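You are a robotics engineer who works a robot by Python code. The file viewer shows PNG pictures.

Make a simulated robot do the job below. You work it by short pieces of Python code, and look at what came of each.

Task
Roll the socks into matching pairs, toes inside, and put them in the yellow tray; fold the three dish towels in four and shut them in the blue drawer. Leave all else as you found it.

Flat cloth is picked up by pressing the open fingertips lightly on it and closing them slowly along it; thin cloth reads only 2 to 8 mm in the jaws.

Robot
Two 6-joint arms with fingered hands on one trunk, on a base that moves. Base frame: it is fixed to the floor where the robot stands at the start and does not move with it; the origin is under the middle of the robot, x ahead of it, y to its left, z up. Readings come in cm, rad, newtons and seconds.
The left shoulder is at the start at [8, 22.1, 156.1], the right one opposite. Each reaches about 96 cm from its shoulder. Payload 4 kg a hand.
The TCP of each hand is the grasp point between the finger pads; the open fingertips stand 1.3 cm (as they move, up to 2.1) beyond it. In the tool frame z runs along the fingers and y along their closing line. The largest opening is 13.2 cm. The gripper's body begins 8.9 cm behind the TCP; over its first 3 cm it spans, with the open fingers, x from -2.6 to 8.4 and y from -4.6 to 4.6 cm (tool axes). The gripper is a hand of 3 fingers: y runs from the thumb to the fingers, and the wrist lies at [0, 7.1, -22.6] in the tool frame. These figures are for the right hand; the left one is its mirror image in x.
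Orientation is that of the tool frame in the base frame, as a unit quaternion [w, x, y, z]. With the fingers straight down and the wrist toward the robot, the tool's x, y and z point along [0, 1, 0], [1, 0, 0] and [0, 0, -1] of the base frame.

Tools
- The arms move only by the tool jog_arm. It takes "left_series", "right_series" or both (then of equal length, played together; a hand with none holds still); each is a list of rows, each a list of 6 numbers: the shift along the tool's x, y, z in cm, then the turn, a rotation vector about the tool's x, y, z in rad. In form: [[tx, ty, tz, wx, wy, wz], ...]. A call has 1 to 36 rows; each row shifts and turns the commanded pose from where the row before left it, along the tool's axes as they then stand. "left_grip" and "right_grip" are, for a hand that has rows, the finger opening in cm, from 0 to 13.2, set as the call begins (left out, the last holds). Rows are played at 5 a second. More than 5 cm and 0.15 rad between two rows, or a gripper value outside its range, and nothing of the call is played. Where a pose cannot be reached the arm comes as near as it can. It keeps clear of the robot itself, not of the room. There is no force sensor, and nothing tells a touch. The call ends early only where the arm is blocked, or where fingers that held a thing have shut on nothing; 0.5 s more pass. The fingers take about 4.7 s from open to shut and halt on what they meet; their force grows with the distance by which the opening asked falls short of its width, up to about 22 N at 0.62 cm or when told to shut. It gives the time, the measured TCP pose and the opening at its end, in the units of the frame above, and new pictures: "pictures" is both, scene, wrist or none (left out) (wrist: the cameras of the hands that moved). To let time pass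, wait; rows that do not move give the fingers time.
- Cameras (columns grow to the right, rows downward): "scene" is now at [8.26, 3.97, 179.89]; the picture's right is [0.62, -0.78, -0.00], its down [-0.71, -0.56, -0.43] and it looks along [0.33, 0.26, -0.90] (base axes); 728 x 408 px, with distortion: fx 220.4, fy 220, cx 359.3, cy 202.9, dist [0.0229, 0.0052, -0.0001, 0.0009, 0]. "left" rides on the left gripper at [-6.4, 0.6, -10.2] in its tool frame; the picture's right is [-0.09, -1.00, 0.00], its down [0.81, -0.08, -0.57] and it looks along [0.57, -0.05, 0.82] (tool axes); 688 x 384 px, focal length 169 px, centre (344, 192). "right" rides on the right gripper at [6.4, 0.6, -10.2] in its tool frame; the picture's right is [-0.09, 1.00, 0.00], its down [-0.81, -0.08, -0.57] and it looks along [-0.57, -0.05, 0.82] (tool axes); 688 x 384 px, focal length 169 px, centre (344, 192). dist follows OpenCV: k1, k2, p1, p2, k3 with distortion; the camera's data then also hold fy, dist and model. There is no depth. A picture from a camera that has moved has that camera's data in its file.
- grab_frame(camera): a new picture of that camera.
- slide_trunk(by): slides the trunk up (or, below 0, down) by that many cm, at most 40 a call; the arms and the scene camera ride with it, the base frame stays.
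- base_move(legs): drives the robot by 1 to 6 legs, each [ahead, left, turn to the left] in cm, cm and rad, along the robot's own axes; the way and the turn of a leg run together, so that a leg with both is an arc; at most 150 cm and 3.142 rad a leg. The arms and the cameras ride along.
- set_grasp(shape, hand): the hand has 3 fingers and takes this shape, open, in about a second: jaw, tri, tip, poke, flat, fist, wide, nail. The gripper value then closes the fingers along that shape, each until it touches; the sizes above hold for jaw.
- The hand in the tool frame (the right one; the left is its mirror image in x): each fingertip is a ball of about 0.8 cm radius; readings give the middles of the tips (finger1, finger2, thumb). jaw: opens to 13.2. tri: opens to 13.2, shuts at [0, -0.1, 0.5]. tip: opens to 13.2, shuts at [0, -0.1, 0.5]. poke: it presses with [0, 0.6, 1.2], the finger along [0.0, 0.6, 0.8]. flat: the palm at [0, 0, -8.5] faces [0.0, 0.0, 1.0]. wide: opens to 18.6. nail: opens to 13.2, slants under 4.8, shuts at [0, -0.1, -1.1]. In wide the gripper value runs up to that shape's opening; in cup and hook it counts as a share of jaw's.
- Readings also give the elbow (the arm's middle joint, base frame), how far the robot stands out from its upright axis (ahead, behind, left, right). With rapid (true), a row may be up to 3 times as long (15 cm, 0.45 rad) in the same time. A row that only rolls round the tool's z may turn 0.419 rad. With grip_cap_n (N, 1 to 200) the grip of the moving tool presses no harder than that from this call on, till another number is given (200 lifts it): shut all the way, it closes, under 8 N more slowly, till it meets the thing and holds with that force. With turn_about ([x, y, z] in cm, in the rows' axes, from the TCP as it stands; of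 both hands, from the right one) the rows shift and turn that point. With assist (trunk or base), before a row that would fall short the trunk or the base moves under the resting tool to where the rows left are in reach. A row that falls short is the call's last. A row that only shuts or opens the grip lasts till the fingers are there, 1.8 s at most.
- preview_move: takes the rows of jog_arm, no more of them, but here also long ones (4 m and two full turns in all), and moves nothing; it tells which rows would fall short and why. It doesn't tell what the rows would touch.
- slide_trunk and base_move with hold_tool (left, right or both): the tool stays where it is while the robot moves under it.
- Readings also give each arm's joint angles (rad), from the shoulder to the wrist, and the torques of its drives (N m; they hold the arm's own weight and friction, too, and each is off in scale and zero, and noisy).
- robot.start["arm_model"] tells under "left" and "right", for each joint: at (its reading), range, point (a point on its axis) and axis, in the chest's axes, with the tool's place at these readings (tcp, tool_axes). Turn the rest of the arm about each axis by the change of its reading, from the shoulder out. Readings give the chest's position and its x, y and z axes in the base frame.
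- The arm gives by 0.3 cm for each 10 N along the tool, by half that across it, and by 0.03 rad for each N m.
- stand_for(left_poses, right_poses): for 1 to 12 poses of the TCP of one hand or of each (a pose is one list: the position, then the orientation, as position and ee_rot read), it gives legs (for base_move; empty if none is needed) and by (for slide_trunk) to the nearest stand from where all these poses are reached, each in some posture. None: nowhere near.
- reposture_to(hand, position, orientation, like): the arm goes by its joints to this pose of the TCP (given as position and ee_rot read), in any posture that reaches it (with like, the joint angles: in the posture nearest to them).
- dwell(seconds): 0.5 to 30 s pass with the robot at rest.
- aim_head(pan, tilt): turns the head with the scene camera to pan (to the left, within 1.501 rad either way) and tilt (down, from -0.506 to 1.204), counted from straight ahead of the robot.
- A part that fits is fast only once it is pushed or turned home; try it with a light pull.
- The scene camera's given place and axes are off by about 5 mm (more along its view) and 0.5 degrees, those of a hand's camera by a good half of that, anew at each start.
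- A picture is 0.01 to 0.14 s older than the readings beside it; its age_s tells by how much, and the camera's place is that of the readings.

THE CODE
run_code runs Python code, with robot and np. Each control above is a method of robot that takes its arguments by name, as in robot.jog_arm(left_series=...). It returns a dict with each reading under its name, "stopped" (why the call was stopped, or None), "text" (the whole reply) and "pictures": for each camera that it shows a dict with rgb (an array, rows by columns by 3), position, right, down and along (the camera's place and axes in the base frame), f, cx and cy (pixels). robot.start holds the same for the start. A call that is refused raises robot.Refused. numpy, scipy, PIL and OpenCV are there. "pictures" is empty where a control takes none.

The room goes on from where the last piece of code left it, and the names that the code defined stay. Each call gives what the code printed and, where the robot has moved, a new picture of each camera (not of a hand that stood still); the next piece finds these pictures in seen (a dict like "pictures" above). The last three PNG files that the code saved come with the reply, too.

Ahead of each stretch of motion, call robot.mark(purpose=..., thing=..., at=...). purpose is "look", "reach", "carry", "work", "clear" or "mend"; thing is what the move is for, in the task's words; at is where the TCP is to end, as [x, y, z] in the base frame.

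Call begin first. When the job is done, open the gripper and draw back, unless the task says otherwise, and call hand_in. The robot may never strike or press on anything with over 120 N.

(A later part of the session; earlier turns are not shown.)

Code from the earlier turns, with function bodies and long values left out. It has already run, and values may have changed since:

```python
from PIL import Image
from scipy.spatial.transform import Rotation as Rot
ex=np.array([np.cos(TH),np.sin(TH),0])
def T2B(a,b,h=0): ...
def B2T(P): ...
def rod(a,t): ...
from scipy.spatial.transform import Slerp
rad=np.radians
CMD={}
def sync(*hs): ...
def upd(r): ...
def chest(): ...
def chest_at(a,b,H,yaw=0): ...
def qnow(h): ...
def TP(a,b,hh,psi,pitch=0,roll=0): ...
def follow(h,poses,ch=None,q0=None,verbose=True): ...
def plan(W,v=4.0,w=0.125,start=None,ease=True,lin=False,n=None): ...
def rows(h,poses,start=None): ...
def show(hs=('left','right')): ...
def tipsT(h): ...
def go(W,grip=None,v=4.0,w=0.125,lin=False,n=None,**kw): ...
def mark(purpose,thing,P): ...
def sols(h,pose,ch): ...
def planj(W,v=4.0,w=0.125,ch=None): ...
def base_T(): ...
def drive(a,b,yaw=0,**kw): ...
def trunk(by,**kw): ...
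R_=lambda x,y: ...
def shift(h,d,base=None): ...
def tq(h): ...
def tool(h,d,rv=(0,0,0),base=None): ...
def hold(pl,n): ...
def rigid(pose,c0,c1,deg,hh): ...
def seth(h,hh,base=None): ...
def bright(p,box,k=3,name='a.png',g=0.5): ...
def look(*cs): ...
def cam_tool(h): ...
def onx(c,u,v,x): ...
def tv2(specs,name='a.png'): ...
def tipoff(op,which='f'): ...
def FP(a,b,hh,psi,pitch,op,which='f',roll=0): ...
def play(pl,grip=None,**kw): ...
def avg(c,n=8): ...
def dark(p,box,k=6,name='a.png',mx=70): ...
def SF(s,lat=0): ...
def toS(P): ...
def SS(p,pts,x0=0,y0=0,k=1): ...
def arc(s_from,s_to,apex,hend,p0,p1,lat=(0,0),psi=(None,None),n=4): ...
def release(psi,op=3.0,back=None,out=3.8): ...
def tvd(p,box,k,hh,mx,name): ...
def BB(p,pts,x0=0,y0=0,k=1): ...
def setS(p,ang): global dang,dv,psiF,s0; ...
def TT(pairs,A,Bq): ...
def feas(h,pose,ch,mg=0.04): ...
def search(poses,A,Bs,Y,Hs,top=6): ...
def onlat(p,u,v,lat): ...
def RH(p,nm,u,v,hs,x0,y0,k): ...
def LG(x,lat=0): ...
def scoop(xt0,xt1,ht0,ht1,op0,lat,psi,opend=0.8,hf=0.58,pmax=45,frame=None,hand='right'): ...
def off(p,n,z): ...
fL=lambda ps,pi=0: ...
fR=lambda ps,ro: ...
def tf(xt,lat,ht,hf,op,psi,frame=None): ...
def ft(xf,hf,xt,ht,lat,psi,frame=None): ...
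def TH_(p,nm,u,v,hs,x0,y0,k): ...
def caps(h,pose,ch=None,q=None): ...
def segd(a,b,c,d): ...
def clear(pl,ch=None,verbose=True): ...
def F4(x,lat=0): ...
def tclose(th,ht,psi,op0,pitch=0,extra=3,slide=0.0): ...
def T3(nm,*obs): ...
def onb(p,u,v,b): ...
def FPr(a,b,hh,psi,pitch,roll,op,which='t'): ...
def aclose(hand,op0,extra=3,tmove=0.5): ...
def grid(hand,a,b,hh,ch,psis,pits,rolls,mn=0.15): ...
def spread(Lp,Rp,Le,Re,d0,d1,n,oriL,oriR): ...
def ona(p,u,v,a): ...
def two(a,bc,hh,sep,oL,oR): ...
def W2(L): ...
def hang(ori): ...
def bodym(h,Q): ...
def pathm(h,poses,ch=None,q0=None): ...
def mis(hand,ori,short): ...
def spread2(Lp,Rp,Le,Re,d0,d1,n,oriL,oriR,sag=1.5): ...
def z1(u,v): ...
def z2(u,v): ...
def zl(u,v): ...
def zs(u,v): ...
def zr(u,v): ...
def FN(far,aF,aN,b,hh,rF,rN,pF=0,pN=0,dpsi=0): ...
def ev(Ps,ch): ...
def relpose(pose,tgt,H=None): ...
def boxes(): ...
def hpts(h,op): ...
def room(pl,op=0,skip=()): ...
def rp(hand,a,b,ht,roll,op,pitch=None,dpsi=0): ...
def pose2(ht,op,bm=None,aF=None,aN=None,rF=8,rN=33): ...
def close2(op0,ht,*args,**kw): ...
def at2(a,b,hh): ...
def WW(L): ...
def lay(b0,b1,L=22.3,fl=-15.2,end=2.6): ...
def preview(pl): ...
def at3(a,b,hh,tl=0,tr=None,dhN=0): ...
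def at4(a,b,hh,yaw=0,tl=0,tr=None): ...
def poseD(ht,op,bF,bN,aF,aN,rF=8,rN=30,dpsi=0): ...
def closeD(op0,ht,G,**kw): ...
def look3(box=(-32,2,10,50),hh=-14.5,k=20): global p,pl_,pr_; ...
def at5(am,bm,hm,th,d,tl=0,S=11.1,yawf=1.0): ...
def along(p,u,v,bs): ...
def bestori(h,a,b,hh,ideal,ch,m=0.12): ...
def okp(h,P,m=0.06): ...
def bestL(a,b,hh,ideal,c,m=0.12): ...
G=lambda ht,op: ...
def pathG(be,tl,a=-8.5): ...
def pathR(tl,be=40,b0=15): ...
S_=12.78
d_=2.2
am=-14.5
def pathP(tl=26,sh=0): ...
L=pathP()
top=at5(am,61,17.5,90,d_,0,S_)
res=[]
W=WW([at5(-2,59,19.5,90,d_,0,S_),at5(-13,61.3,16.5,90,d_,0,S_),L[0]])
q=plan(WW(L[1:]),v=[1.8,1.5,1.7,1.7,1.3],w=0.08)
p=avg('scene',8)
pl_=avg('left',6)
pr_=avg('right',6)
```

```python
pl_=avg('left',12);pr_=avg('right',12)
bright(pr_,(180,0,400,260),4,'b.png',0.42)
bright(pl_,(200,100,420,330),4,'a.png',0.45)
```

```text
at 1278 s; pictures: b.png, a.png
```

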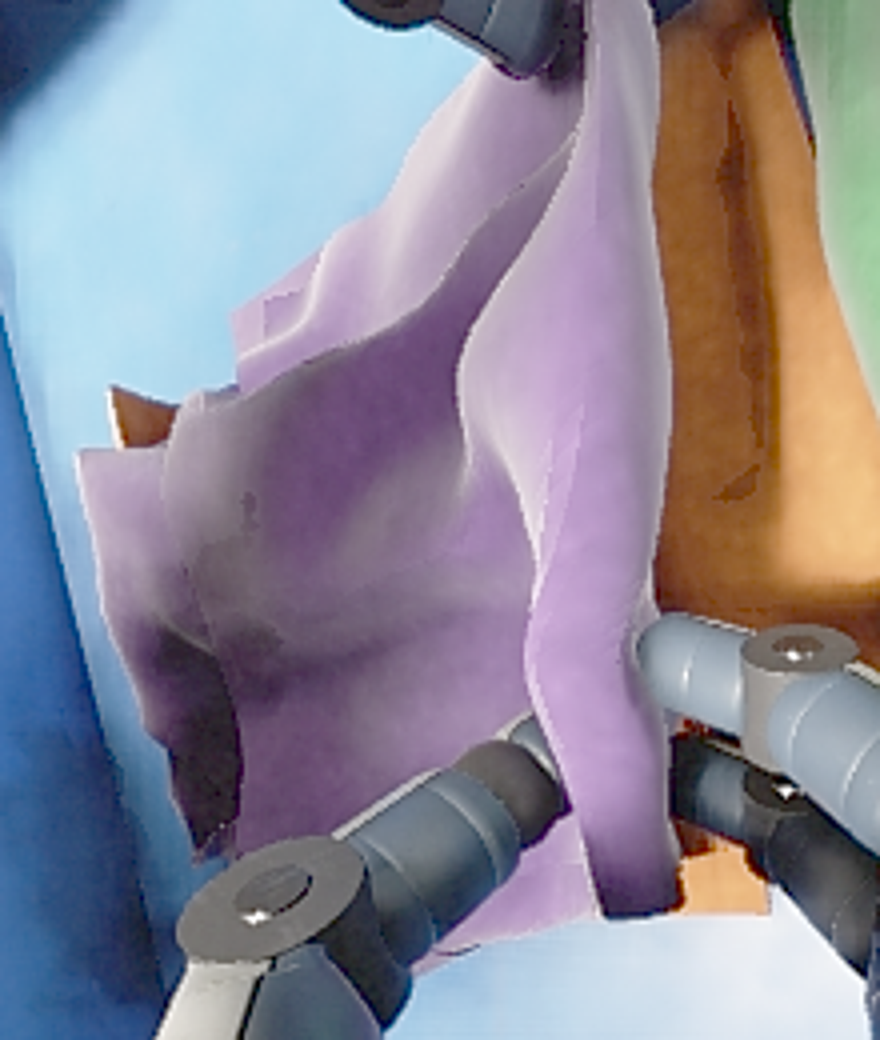

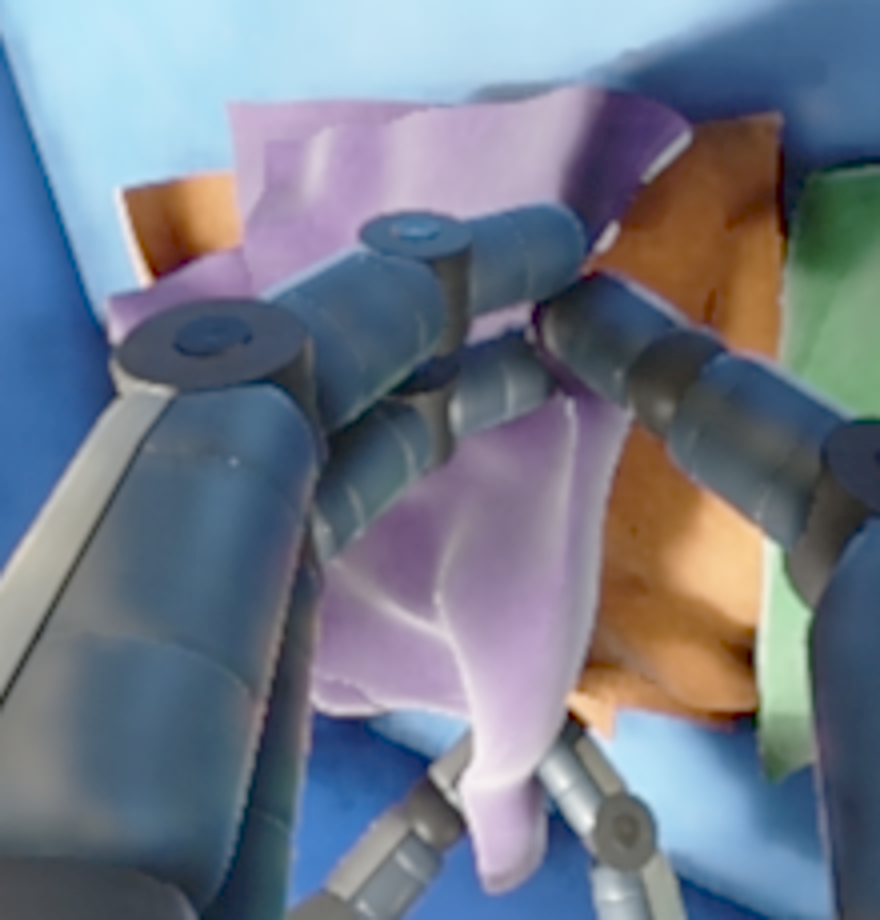

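```python
up=[at5(am,48,-7,145,d_,20,S_),at5(am,54,-1.5,115,d_,8,S_),at5(am,58.3,3.0,90,d_,0,S_)]
mark('mend','purple dish towel',at5(am,46.5,-9.6,168,d_,26,S_)['left'])
q=plan(WW(up),v=[1.6,1.8,1.4],w=0.09);print([pathm(h,q[h]) for h in q],room(q,0))
play(q)
p=avg('scene',8);pl_=avg('left',6);pr_=avg('right',6)
bright(pr_,(220,0,460,280),3,'b.png',0.5)
bright(pl_,(220,80,460,330),3,'a.png',0.5)
bright(p,(310,180,420,280),8,'c.png',0.6)
```

```text
[(0.58, 5.6, 0.16), (0.45, 1.9, 0.09)] [('left', (2.2, 0, 'cam', 'top')), ('right', (1.6, 0, 'body', 'panel'))]
left T [-8.18 58.28  4.12] err [ 0.02 -0.02  0.02] rot 0.003 open 0.0 tips h [3.71 3.53 3.83]
right T [-20.77  58.42   1.86] err [ 0.04  0.12 -0.04] rot 0.006 open 0.0 tips h [2.05 0.84 1.34]
at 1282 s; pictures: scene, right, left, b.png, a.png, c.png
```

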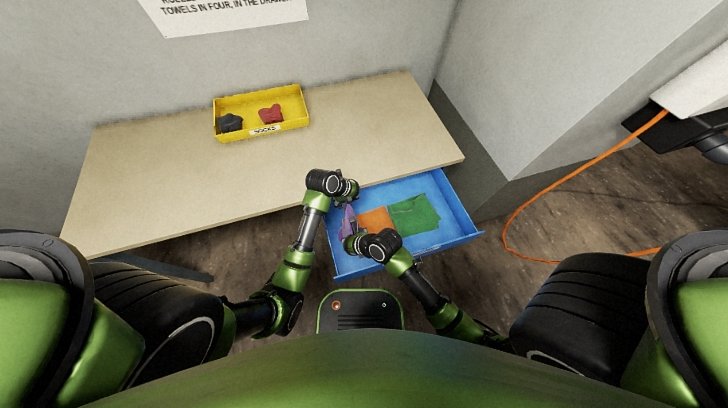

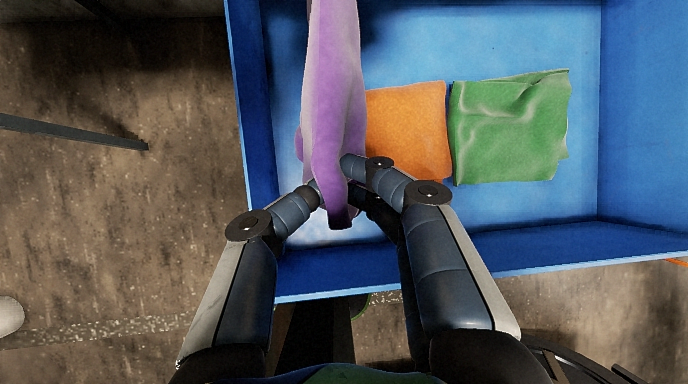

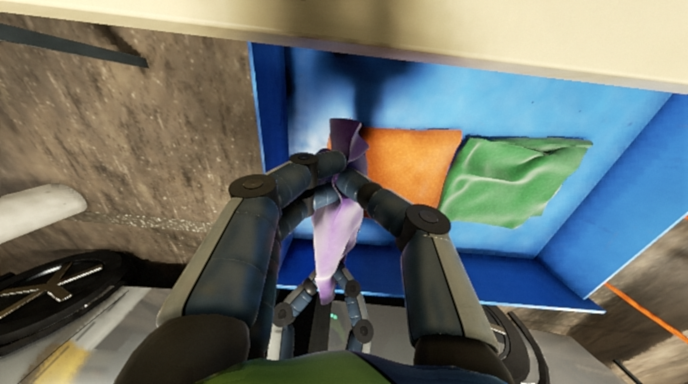

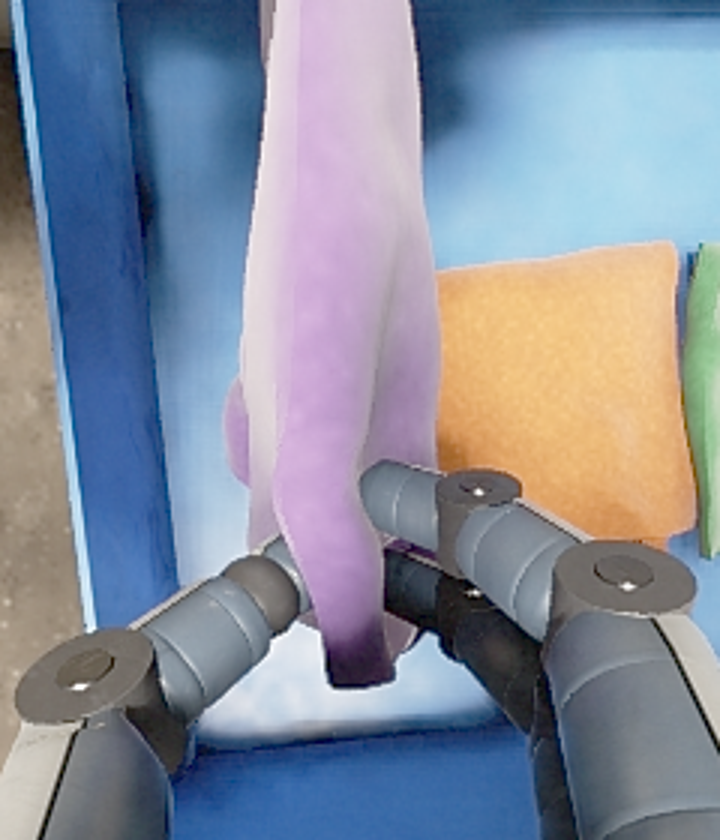

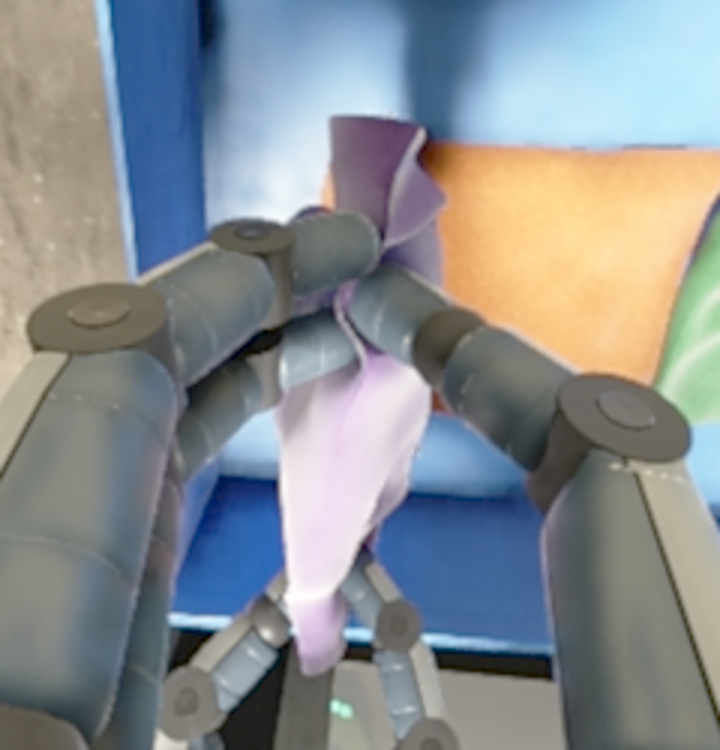

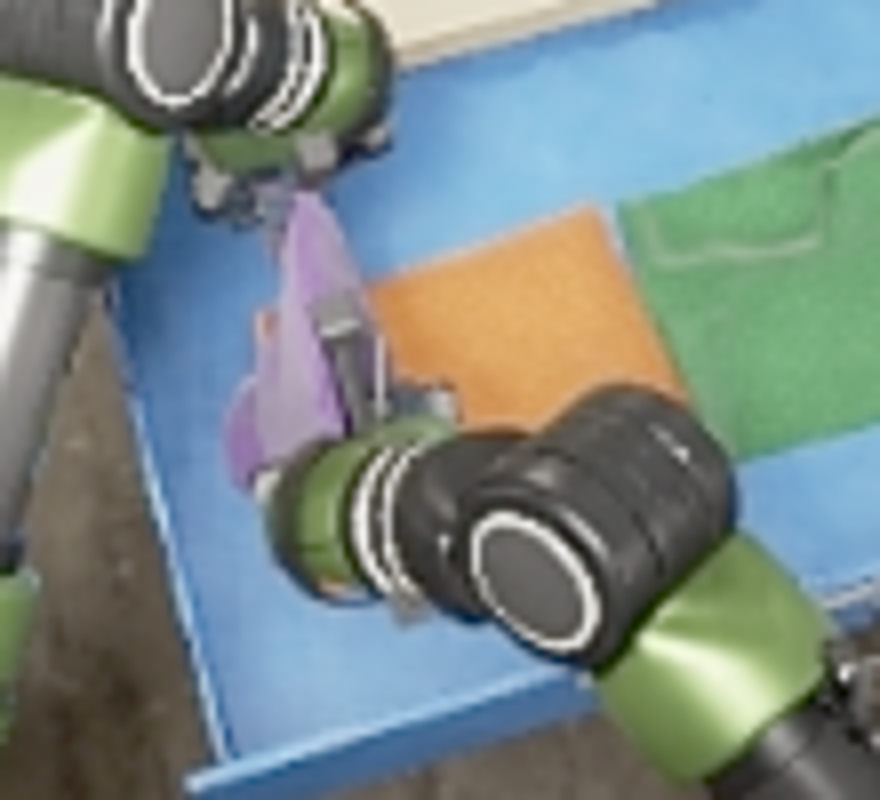

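```python
dn=[at5(am,58,0.8,92,d_,2,S_),at5(am,56,-1.8,105,d_,9,S_),at5(am,52.3,-5.4,128,d_,18,S_),at5(am,48.7,-8.5,152,d_,25,S_),at5(am,46.7,-9.6,166,d_,27,S_)]
q=plan(WW(dn),v=[1.3,1.4,1.5,1.4,1.0],w=0.08);print([pathm(h,q[h]) for h in q],room(q,0))
play(q)
p=avg('scene',8);pl_=avg('left',8);pr_=avg('right',8)
bright(pr_,(180,0,400,260),4,'b.png',0.42)
bright(pl_,(200,100,420,330),4,'a.png',0.45)
tv2([(pl_,(-32,2,34,70),16,-12.5,0.55),(pr_,(-32,2,34,70),16,-12.5,0.55),(p,(-32,2,34,70),16,-12.5,0.55)],'c.png')
```

```text
[(0.59, 5.6, 0.09), (0.46, 2.8, 0.09)] [('left', (2.2, 15, 'cam', 'top')), ('right', (1.4, 15, 'body', 'panel'))]
left T [-8.24 45.6  -9.28] err [-0.04 -0.03  0.05] rot 0.002 open 0.0 tips h [-9.21 -9.43 -9.74]
right T [-20.8   47.85  -9.86] err [0.01 0.08 0.01] rot 0.005 open 0.0 tips h [ -9.98 -11.11  -9.92]
at 1286 s; pictures: scene, right, left, b.png, a.png, c.png
```

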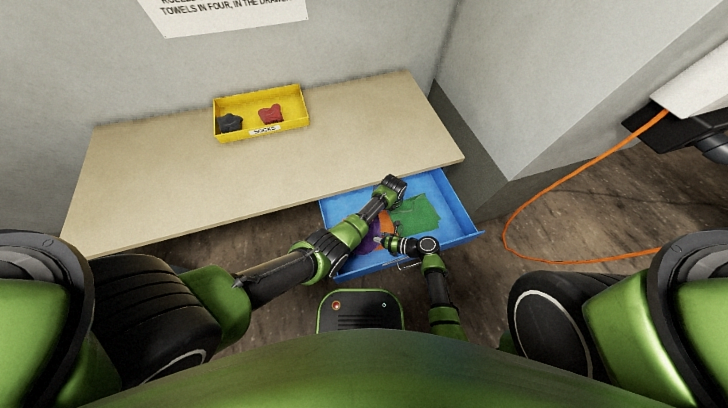

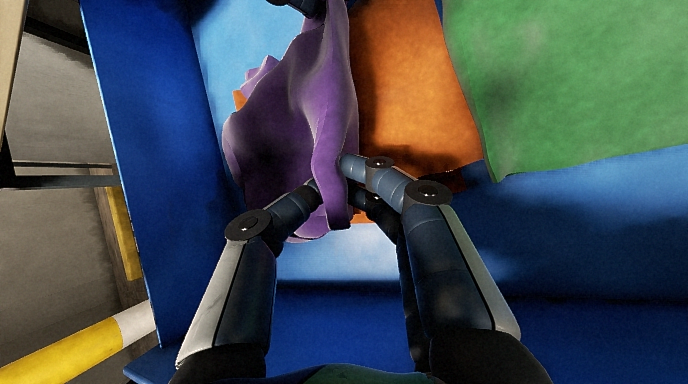

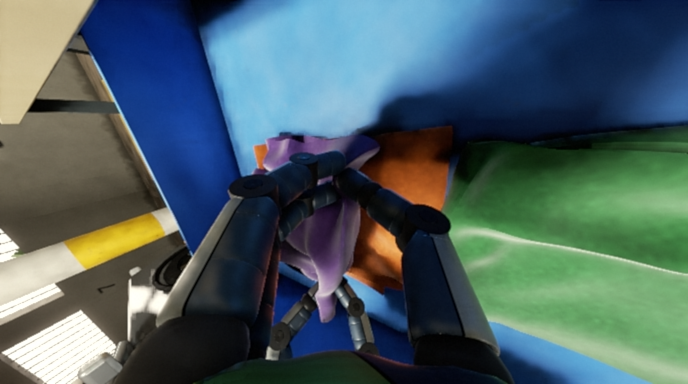

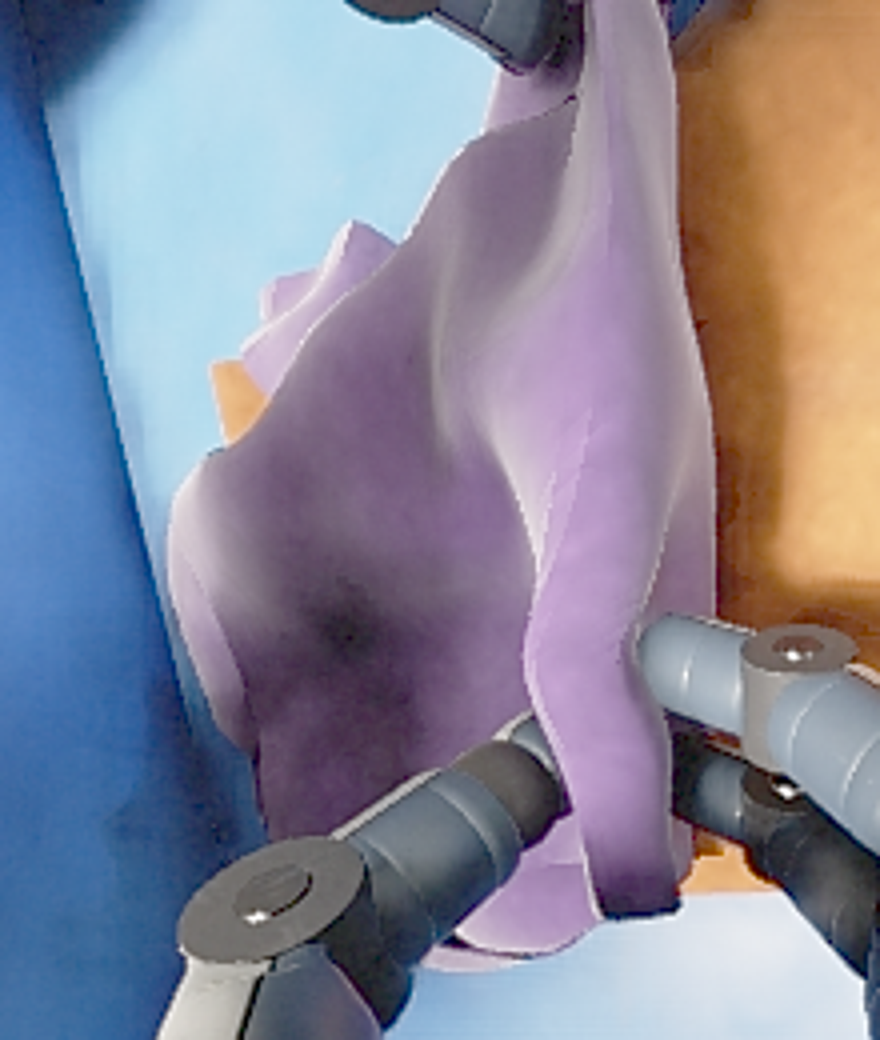

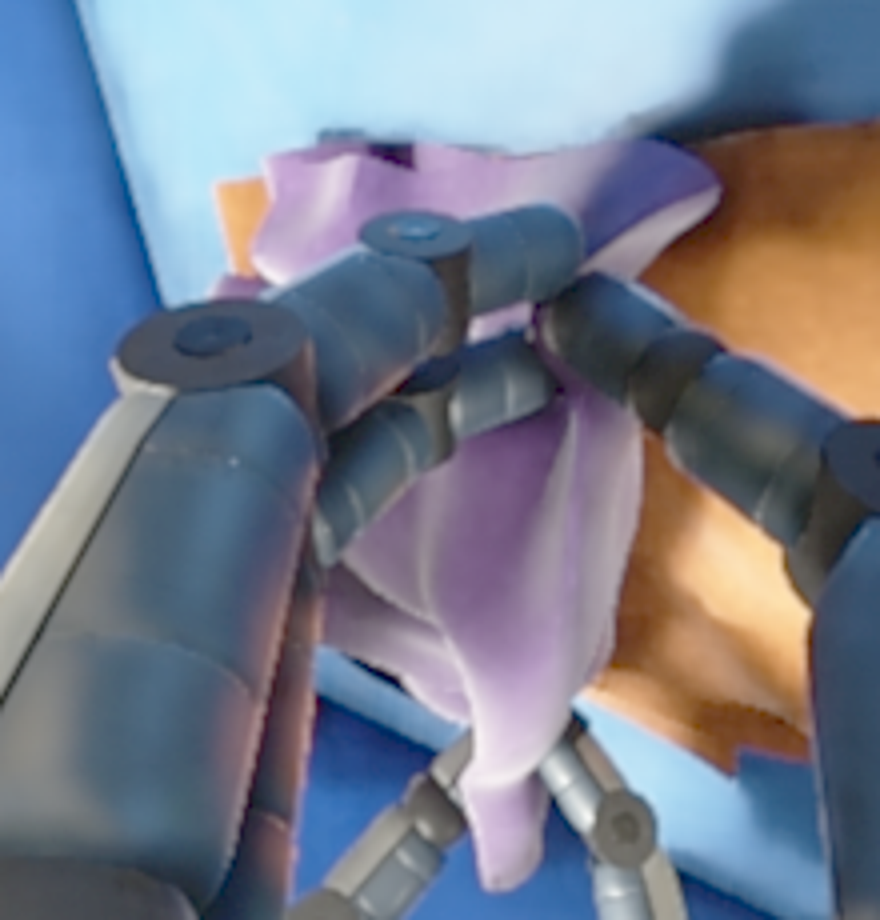

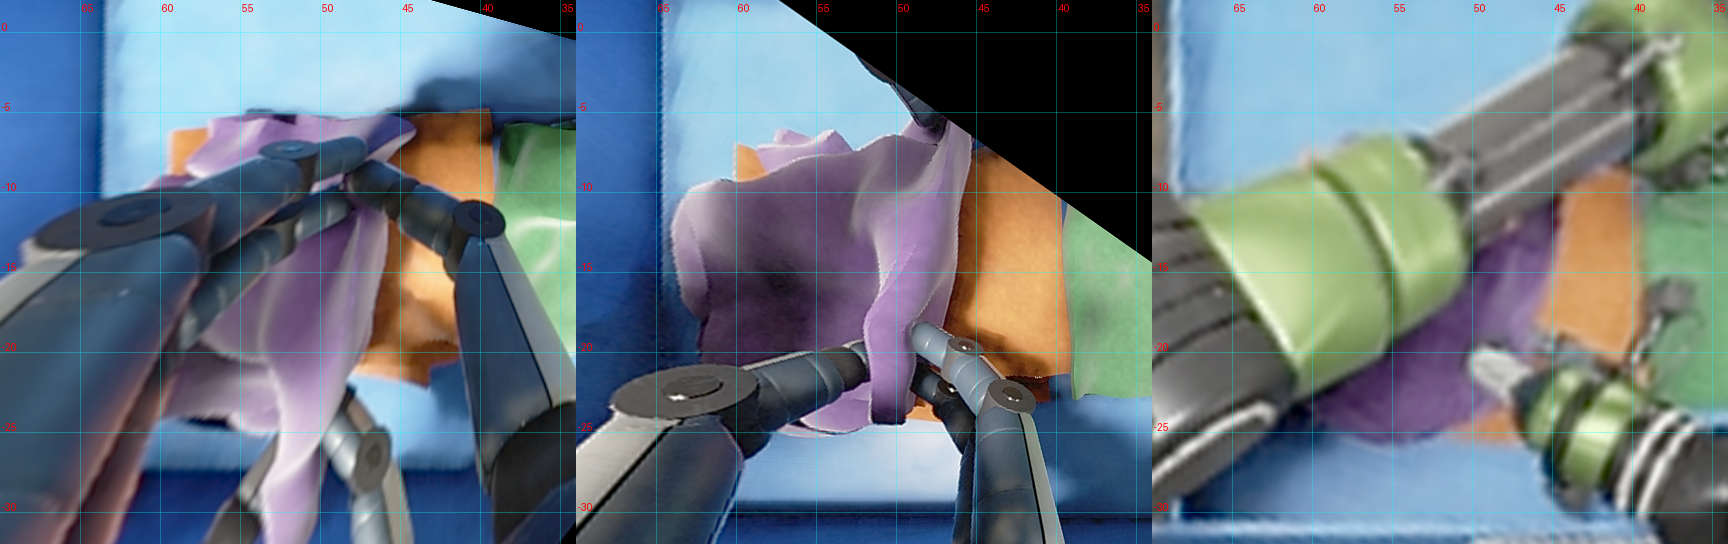

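```python
mark('clear','purple dish towel',at5(am,42,9,168,d_,0,S_)['left'])
q=plan(WW([at5(am,45.7,-9.7,168,d_,27,S_)]),n=3,ease=False);play(q)
q=plan(WW([at5(am,45.5,-9.3,168,d_,27,S_)]),n=6,ease=False);play(q,grip={'left':3,'right':3})
Lx=[at5(am,43.2,-8.3,168,d_,27,S_),at5(am,41,-5,168,d_,24,S_),at5(am,42,3,168,d_,12,S_),at5(am,44,9,168,d_,0,S_)]
q=plan(WW(Lx),v=[0.8,1.4,2.2,2.4],w=0.09);print([pathm(h,q[h]) for h in q],room(q,4),clear(q,verbose=False))
play(q,grip={'left':4.5,'right':4.5})
p=avg('scene',8);pl_=avg('left',8);pr_=avg('right',8)
tv2([(pl_,(-32,2,12,70),14,-12.5,0.55),(pr_,(-32,2,12,70),14,-12.5,0.55)],'c.png')
tv2([(p,(-32,2,12,70),16,-12.5,0.55)],'a.png')
```

```text
left T [-8.2  44.56 -9.45] err [-0.   -0.07  0.02] rot 0.002 open 0.0 tips h [-9.38 -9.6  -9.91]
right T [-20.8   46.87  -9.93] err [ 0.01  0.1  -0.  ] rot 0.005 open 0.0 tips h [-10.05 -11.18  -9.99]
left T [-8.25 44.39 -9.09] err [-0.05 -0.03 -0.02] rot 0.004 open 3.07 tips h [ -8.32  -8.6  -10.57]
right T [-20.78  46.6   -9.61] err [ 0.02  0.02 -0.08] rot 0.007 open 3.09 tips h [-10.21 -11.45  -9.01]
[(0.55, 14.9, 0.14), (0.22, 1.1, 0.12)] [('left', (2.3, 0, 'cam', 'top')), ('right', (1.7, 0, 'body', 'panel'))] (np.float64(4.7), 9, 'body', 'cam')
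left T [-8.19 42.89  9.26] err [ 0.01 -0.04  0.03] rot 0.004 open 4.47 tips h [9.05 8.71 8.79]
right T [-20.85  45.13   8.78] err [-0.05  0.06  0.01] rot 0.007 open 4.5 tips h [9.29 7.96 8.1 ]
at 1293 s; pictures: scene, right, left, c.png, a.png
```

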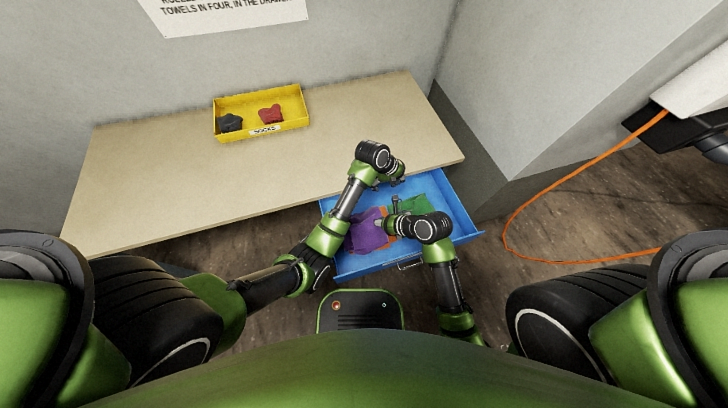

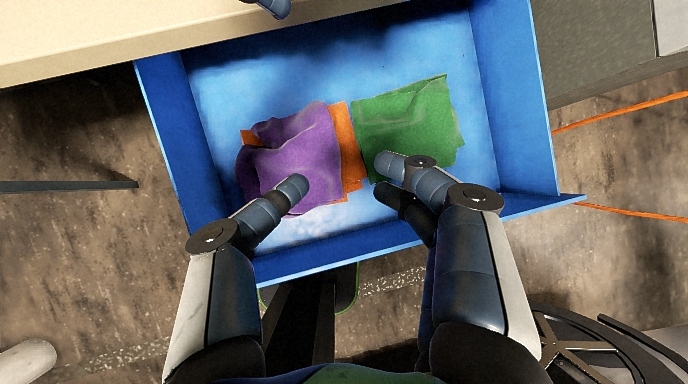

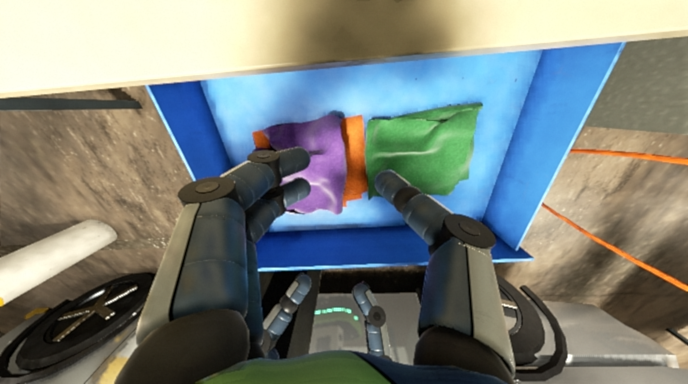

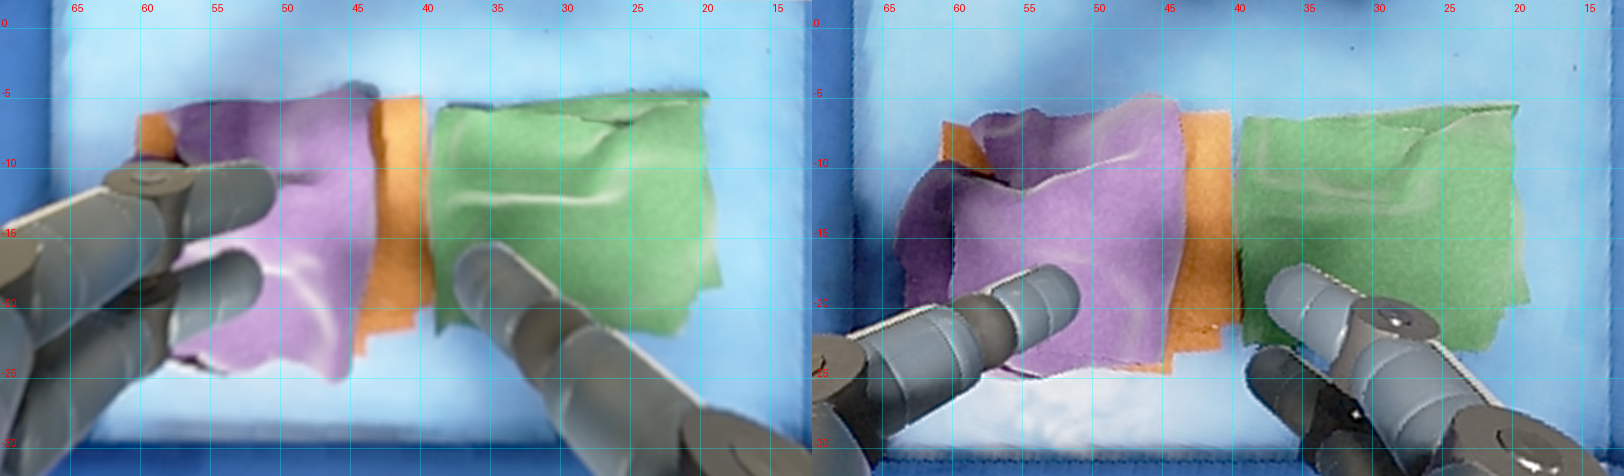

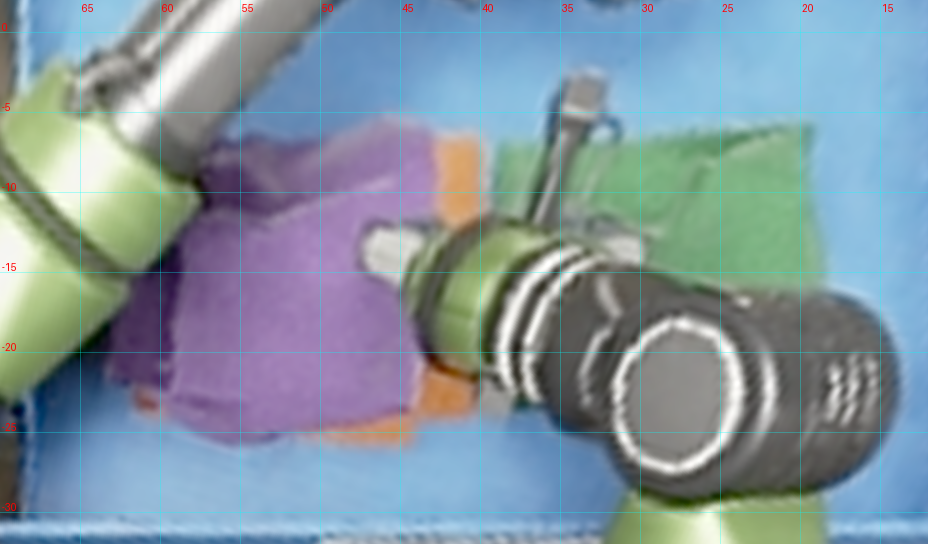

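```python
ch=chest();res=[]
for b_ in (28,39,50):
  for psi in (-40,-20,0,20,40):
    for pit in (-76,-60,-48):
        for rl in (0,):
            ms=[feas('right',TP(a_,b_,-11.5,psi,pit,rl),ch) for a_ in (-39,-28,-14,1)]
            res.append((round(float(min(ms)),2),b_,psi,pit,rl,np.round(ms,2)))
res.sort(key=lambda r:-r[0])
for r_ in res[:10]:print(r_)
```

```text
(0.43, 39, -40, -60, 0, array([0.43, 0.64, 0.46, 0.55]))
(0.42, 50, -20, -48, 0, array([0.44, 0.69, 0.42, 0.62]))
(0.41, 50, 0, -48, 0, array([0.41, 0.62, 0.49, 0.68]))
(0.37, 39, -40, -48, 0, array([0.41, 0.67, 0.37, 0.57]))
(0.36, 50, 20, -48, 0, array([0.36, 0.61, 0.44, 0.67]))
(0.36, 50, 40, -48, 0, array([0.4 , 0.64, 0.36, 0.57]))
(0.34, 39, -20, -48, 0, array([0.34, 0.61, 0.42, 0.67]))
(0.32, 50, 20, -60, 0, array([0.32, 0.55, 0.52, 0.69]))
(0.31, 39, -20, -60, 0, array([0.31, 0.55, 0.52, 0.69]))
(0.3, 50, -40, -48, 0, array([0.46, 0.66, 0.3 , 0.46]))
at 1293 s; pictures: none, as the robot has not moved
```

```python
def PP(a_,h_=-11.5,b_=49.5,psi=0,pit=-58): return TP(a_,b_,h_,psi,pit,0)
R0=CMD['right'][1];R1=PP(0)[1];sl=Slerp([0,1],Rot.from_matrix([R0,R1]))
Wr=[(T2B(-31,44,9.5),sl(0.4).as_matrix()),(T2B(-40,46,3),sl(0.8).as_matrix()),PP(-40.5,-6.5,48.5),PP(-37.5)]
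Lend=TP(-6,72,16,80,0,-8)
sll=Slerp([0,1],Rot.from_matrix([CMD['left'][1],Lend[1]]))
Wl=[((1-t)*CMD['left'][0]+t*Lend[0],sll(t).as_matrix()) for t in (0.4,0.75,0.92,1.0)]
q=plan({'right':Wr,'left':Wl},v=[3.5,3.5,3,2],w=0.125)
print(len(q['right']),[pathm(h,q[h]) for h in q],clear(q,verbose=False),room(q,1),preview(q))
push=plan({'right':[PP(0.9)]},v=1.5,start={'right':PP(-37.5)})
Q=follow('right',q['right'],verbose=False)
print(pathm('right',push['right'],q0=Q[-1]))
print(room({'right':[PP(0.9)]},0,skip=[(n,'panel') for n in ('tip','kn','th','cam','body','wrist')]+[(n,'floor') for n in ('tip','kn','th','cam','body','wrist')]))
```

```text
right hand would fall short: row 14 (row 14: joint 1 at its end (1 is at the shoulder); short by 3.3 cm and 0.105 rad; another posture of the arm reaches the last pose; with assist the robot looks for a place from which the rows are in reach)
left fingertips at the last pose, as now bent (base frame): [[56.1, 63.1, 98.2], [53.8, 63.7, 97.8], [53.1, 57.6, 98.1]]
right fingertips at the last pose, as now bent (base frame): [[22.2, 43.1, 73.2], [21.9, 40.7, 73.2], [18.7, 42.3, 68.0]]
19 [(-0.13, 5.9, 0.53), (0.01, 8.4, 0.06)] (np.float64(5.7), 0, 'body', 'cam') [('right', (2.5, 18, 'tip', 'panel')), ('left', (11.0, 0, 'tip', 'top'))] False
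(0.42, 3.0, 0.19)
[('right', (1.1, 0, 'kn', 'top'))]
at 1293 s; pictures: scene
```

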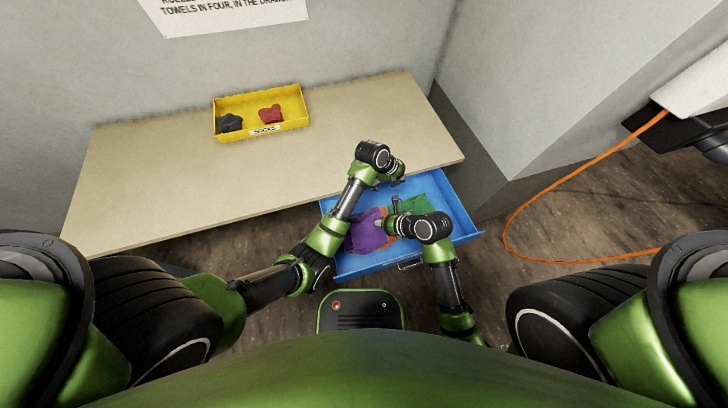

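```python
best=[]
for pit in (-58,-50):
 for p1,p2 in ((-10,-25),(-15,-35),(-5,-15),(-20,-40)):
  for bb in (36,42,47):
    Wr=[TP(-30,(45+bb)/2,4.5,-55,p1,18),TP(-38.5,bb,0.5,-22,p2,6),TP(-39.8,(bb+49.5*2)/3,-7,-4,pit+6,0),PP(-37.2,pit=pit)]
    qq=plan({'right':Wr},v=[3.5,3.2,3,2],w=0.125)
    m=pathm('right',qq['right']);best.append((m,pit,p1,p2,bb,room(qq,1)[0][1]))
best.sort(key=lambda r:-r[0][0])
for b_ in best[:8]:print(b_)
for P in [TP(-2,62,14,85,0,-8),TP(2,70,14,80,0,-8),TP(0,80,12,70,0,-8),TP(-4,72,10,70,0,-8)]:
    print(np.round(B2T(P[0])),pathm('left',plan({'left':[P]})['left']))
```

```text
((0.15, 5.6, 0.29), -58, -20, -40, 47, (2.2, 17, 'tip', 'panel'))
((0.15, 5.6, 0.19), -50, -20, -40, 47, (1.9, 17, 'kn', 'panel'))
((0.09, 4.8, 0.54), -58, -20, -40, 42, (2.2, 18, 'tip', 'panel'))
((0.09, 4.8, 0.33), -50, -20, -40, 42, (1.9, 18, 'kn', 'panel'))
((0.06, 5.1, 0.3), -58, -15, -35, 47, (2.2, 18, 'tip', 'panel'))
((0.05, 5.2, 0.2), -50, -15, -35, 47, (1.9, 17, 'kn', 'panel'))
((0.01, -7.7, 0.83), -58, -20, -40, 36, (2.2, 19, 'tip', 'panel'))
((0.01, -6.7, 0.45), -50, -20, -40, 36, (1.9, 19, 'kn', 'panel'))
[-2. 62. 14.] (0.25, 12.7, 0.08)
[ 2. 70. 14.] (0.1, 13.3, 0.09)
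[-0. 80. 12.] (-0.11, 10.4, 0.1)
[-4. 72. 10.] (0.04, 8.3, 0.1)
at 1293 s; pictures: none, as the robot has not moved
```

```python
pit=-56;bb=47
Wr=[TP(-30,46,4.5,-55,-20,18),TP(-38.5,bb,0.5,-22,-40,6),TP(-39.8,48.7,-7,-4,pit+6,0),PP(-37.2,-12,pit=pit)]
Lend=TP(-2,62,14,85,0,-8)
sll=Slerp([0,1],Rot.from_matrix([CMD['left'][1],Lend[1]]))
Wl=[((1-t)*CMD['left'][0]+t*Lend[0],sll(t).as_matrix()) for t in (0.4,0.75,0.92,1.0)]
q=plan({'right':Wr,'left':Wl},v=[3.2,2.8,2.4,1.8],w=0.115)
print(len(q['right']),[pathm(h,q[h]) for h in q],clear(q,verbose=False),room(q,1))
print(room({'right':[PP(0.9,-12,pit=pit)]},0,skip=[(n,bx) for n in ('tip','kn','th','cam','body','wrist') for bx in ('panel','floor')]))
mark('reach','blue drawer',Wr[-1])
play(q,grip={'right':0,'left':6},grip_cap_n=200)
p=avg('scene',10);pr_=avg('right',6);pl_=avg('left',8)
tv2([(p,(-38,2,8,72),16,-11.5,0.6)],'a.png')
tv2([(pl_,(-32,2,30,70),22,-11.5,0.6)],'c.png')
```

```text
20 [(0.16, 5.6, 0.2), (0.25, 12.7, 0.03)] (np.float64(5.3), 0, 'body', 'cam') [('right', (2.2, 19, 'tip', 'panel')), ('left', (10.9, 1, 'tip', 'top'))]
[('right', (1.5, 0, 'kn', 'top'))]
right T [-37.19  49.61 -12.  ] err [0.02 0.11 0.  ] rot 0.003 open 0.0 tips h [-11.95 -11.8  -12.46]
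left T [-1.98 61.96 14.04] err [ 0.01 -0.04  0.04] rot 0.006 open 5.98 tips h [13.76 13.37 13.59]
at 1298 s; pictures: scene, right, left, a.png, c.png
```

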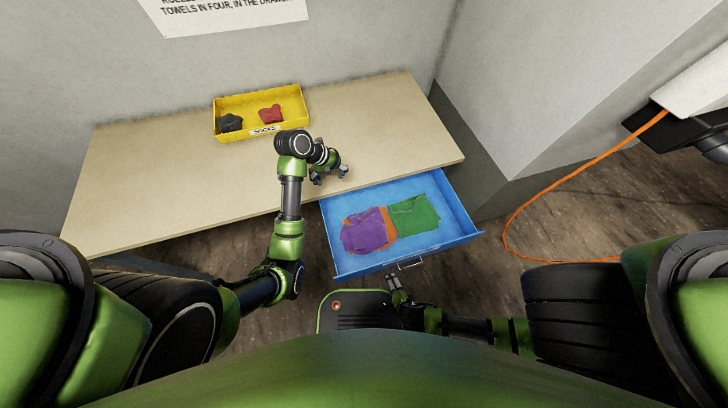

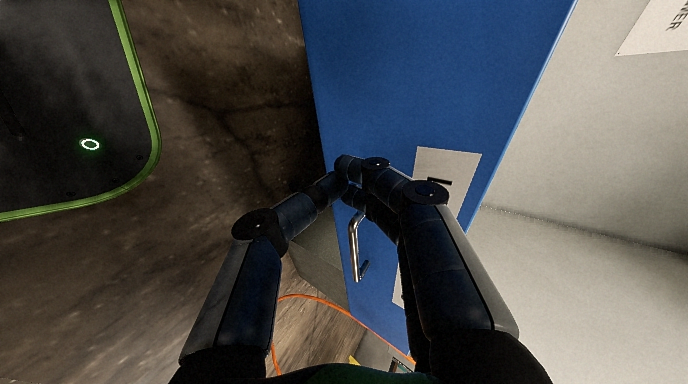

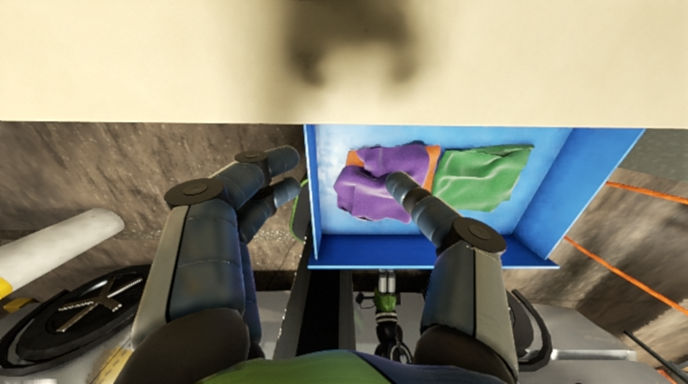

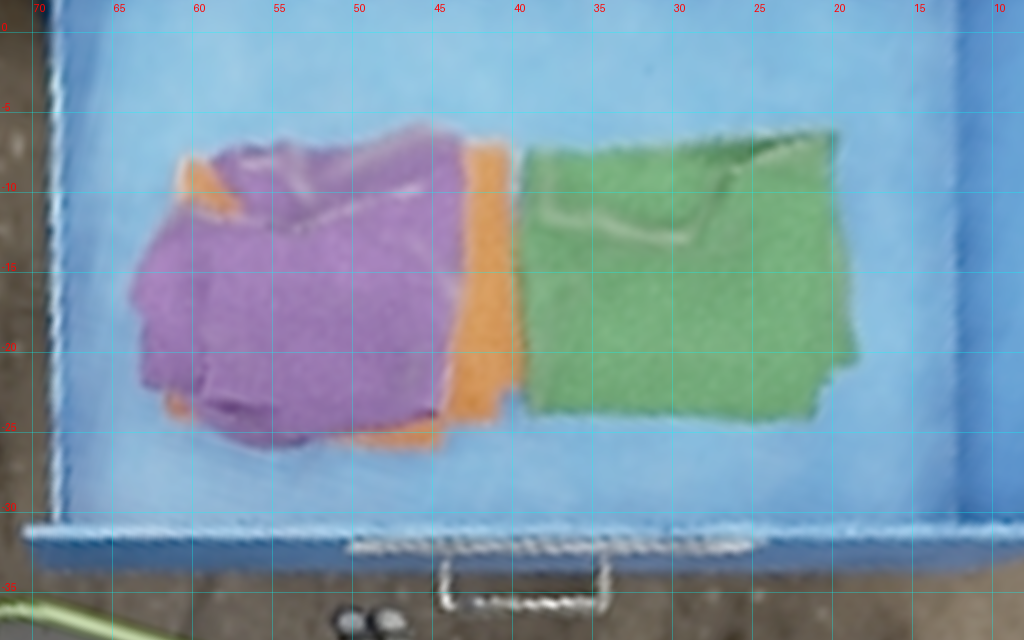

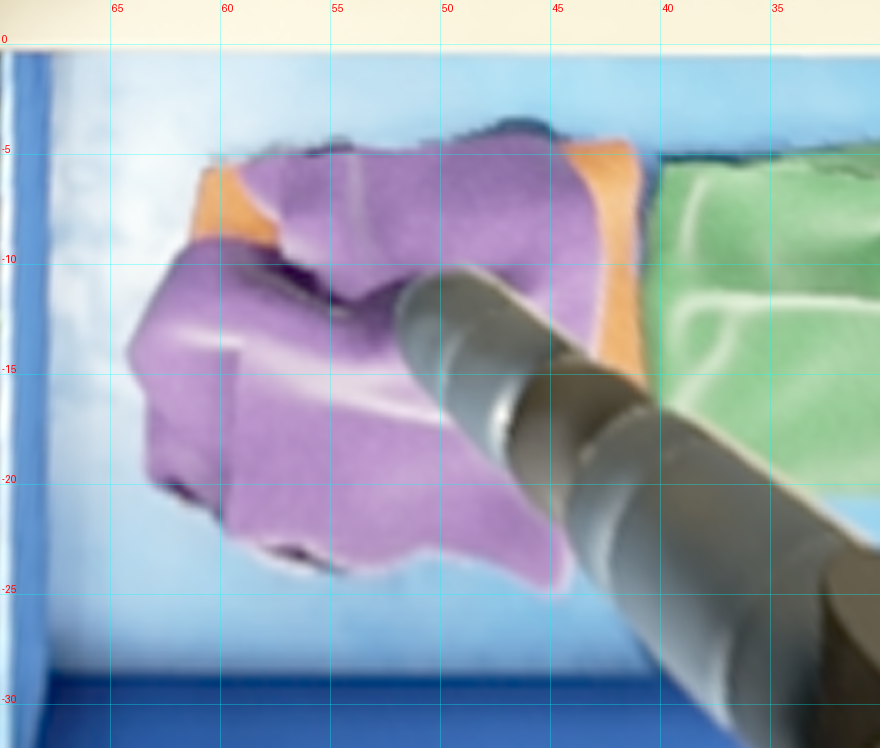

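```python
p=avg('scene',24);pl_=avg('left',16)
bright(p,(332,198,402,262),14,'a.png',0.8)
bright(pl_,(325,132,450,232),9,'b.png',0.9)
print(np.round(B2T(np.array(p['position'])),1),np.round(B2T(np.array(pl_['position'])),1))
```

```text
[-46.9  64.3  79.7] [ 2.9 62.  25. ]
at 1298 s; pictures: a.png, b.png
```

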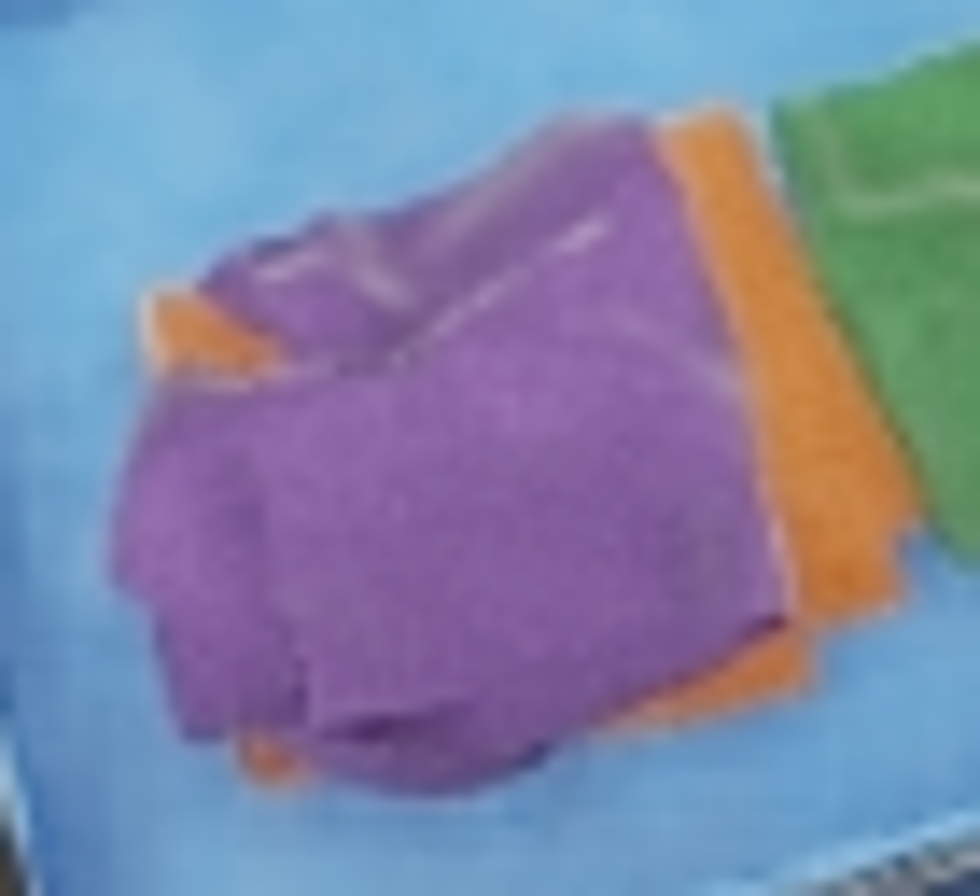

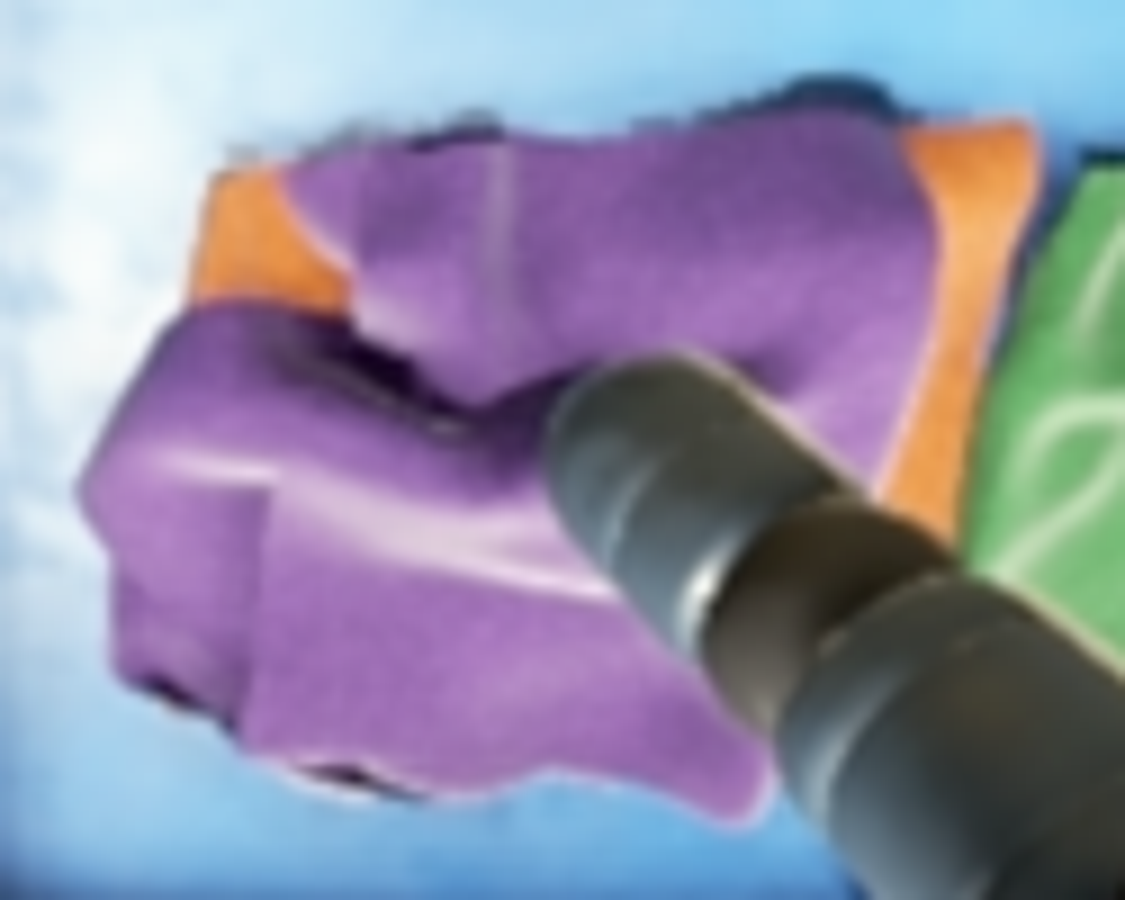

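```python
def EP(h_,bF,bN,op=4.5,lean=10,aF=-8.0,aN=-20.8,rF=8,rN=27):
    P={'left':rp('left',aF,bF,h_,rF,op),'right':rp('right',aN,bN,h_,rN,op)}
    out={}
    for h in P:
        c=T2B(*( (aF,bF,h_) if h=='left' else (aN,bN,h_)));Q=rod(ex,rad(lean))
        out[h]=(c+Q@(P[h][0]-c),Q@P[h][1])
    return out
pre=EP(-3,43.2,44.4)
Wr=[TP(-39.8,48.7,-7,-4,-50,0),TP(-38.5,47,0.5,-22,-40,6),TP(-30,46,4,-58,-16,18),pre['right']]
sll=Slerp([0,1],Rot.from_matrix([CMD['left'][1],pre['left'][1]]))
Wl=[(T2B(*x),sll(t).as_matrix()) for x,t in (((-3,59,13),0.15),((-5.5,53,10),0.45),((-8,46,4),0.8))]+[pre['left']]
q=plan({'right':Wr,'left':Wl},v=[2.2,2.6,3,2.6],w=0.115)
print(len(q['right']),[pathm(h,q[h]) for h in q],clear(q,verbose=False),room(q,3),room(WW([EP(-11.3,43.2,44.4)]),4.5))
mark('mend','purple dish towel',pre['left'])
play(q,grip={'right':4.5,'left':4.5},grip_cap_n=14)
p=avg('scene',6);pr_=avg('right',10);pl_=avg('left',10)
tv2([(pl_,(-30,0,32,68),20,-11.5,0.55),(pr_,(-30,0,32,68),20,-11.5,0.55)],'c.png')
bright(pr_,(150,20,470,280),4,'b.png',0.5)
bright(pl_,(150,70,470,330),4,'a.png',0.5)
print(np.round(B2T(np.array(pl_['position'])),1),np.round(B2T(np.array(pr_['position'])),1))
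```

```text
19 [(0.13, 3.0, 0.22), (0.26, 12.7, 0.06)] (np.float64(4.1), 18, 'body', 'cam') [('right', (2.3, 0, 'tip', 'panel')), ('left', (6.3, 16, 'tip', 'top'))] [('left', (1.2, 0, 'cam', 'top')), ('right', (2.5, 0, 'tip', 'floor'))]
right T [-21.03  44.31  -2.33] err [-0.01  0.04 -0.01] rot 0.006 open 4.42 tips h [-2.58 -3.53 -2.39]
left T [-8.02 43.07 -2.43] err [ 0.04 -0.08  0.02] rot 0.005 open 4.5 tips h [-2.13 -2.43 -3.5 ]
[-3.1 41.3  8.4] [-19.9  42.7   9.6]
at 1302 s; pictures: scene, right, left, c.png, b.png, a.png
```

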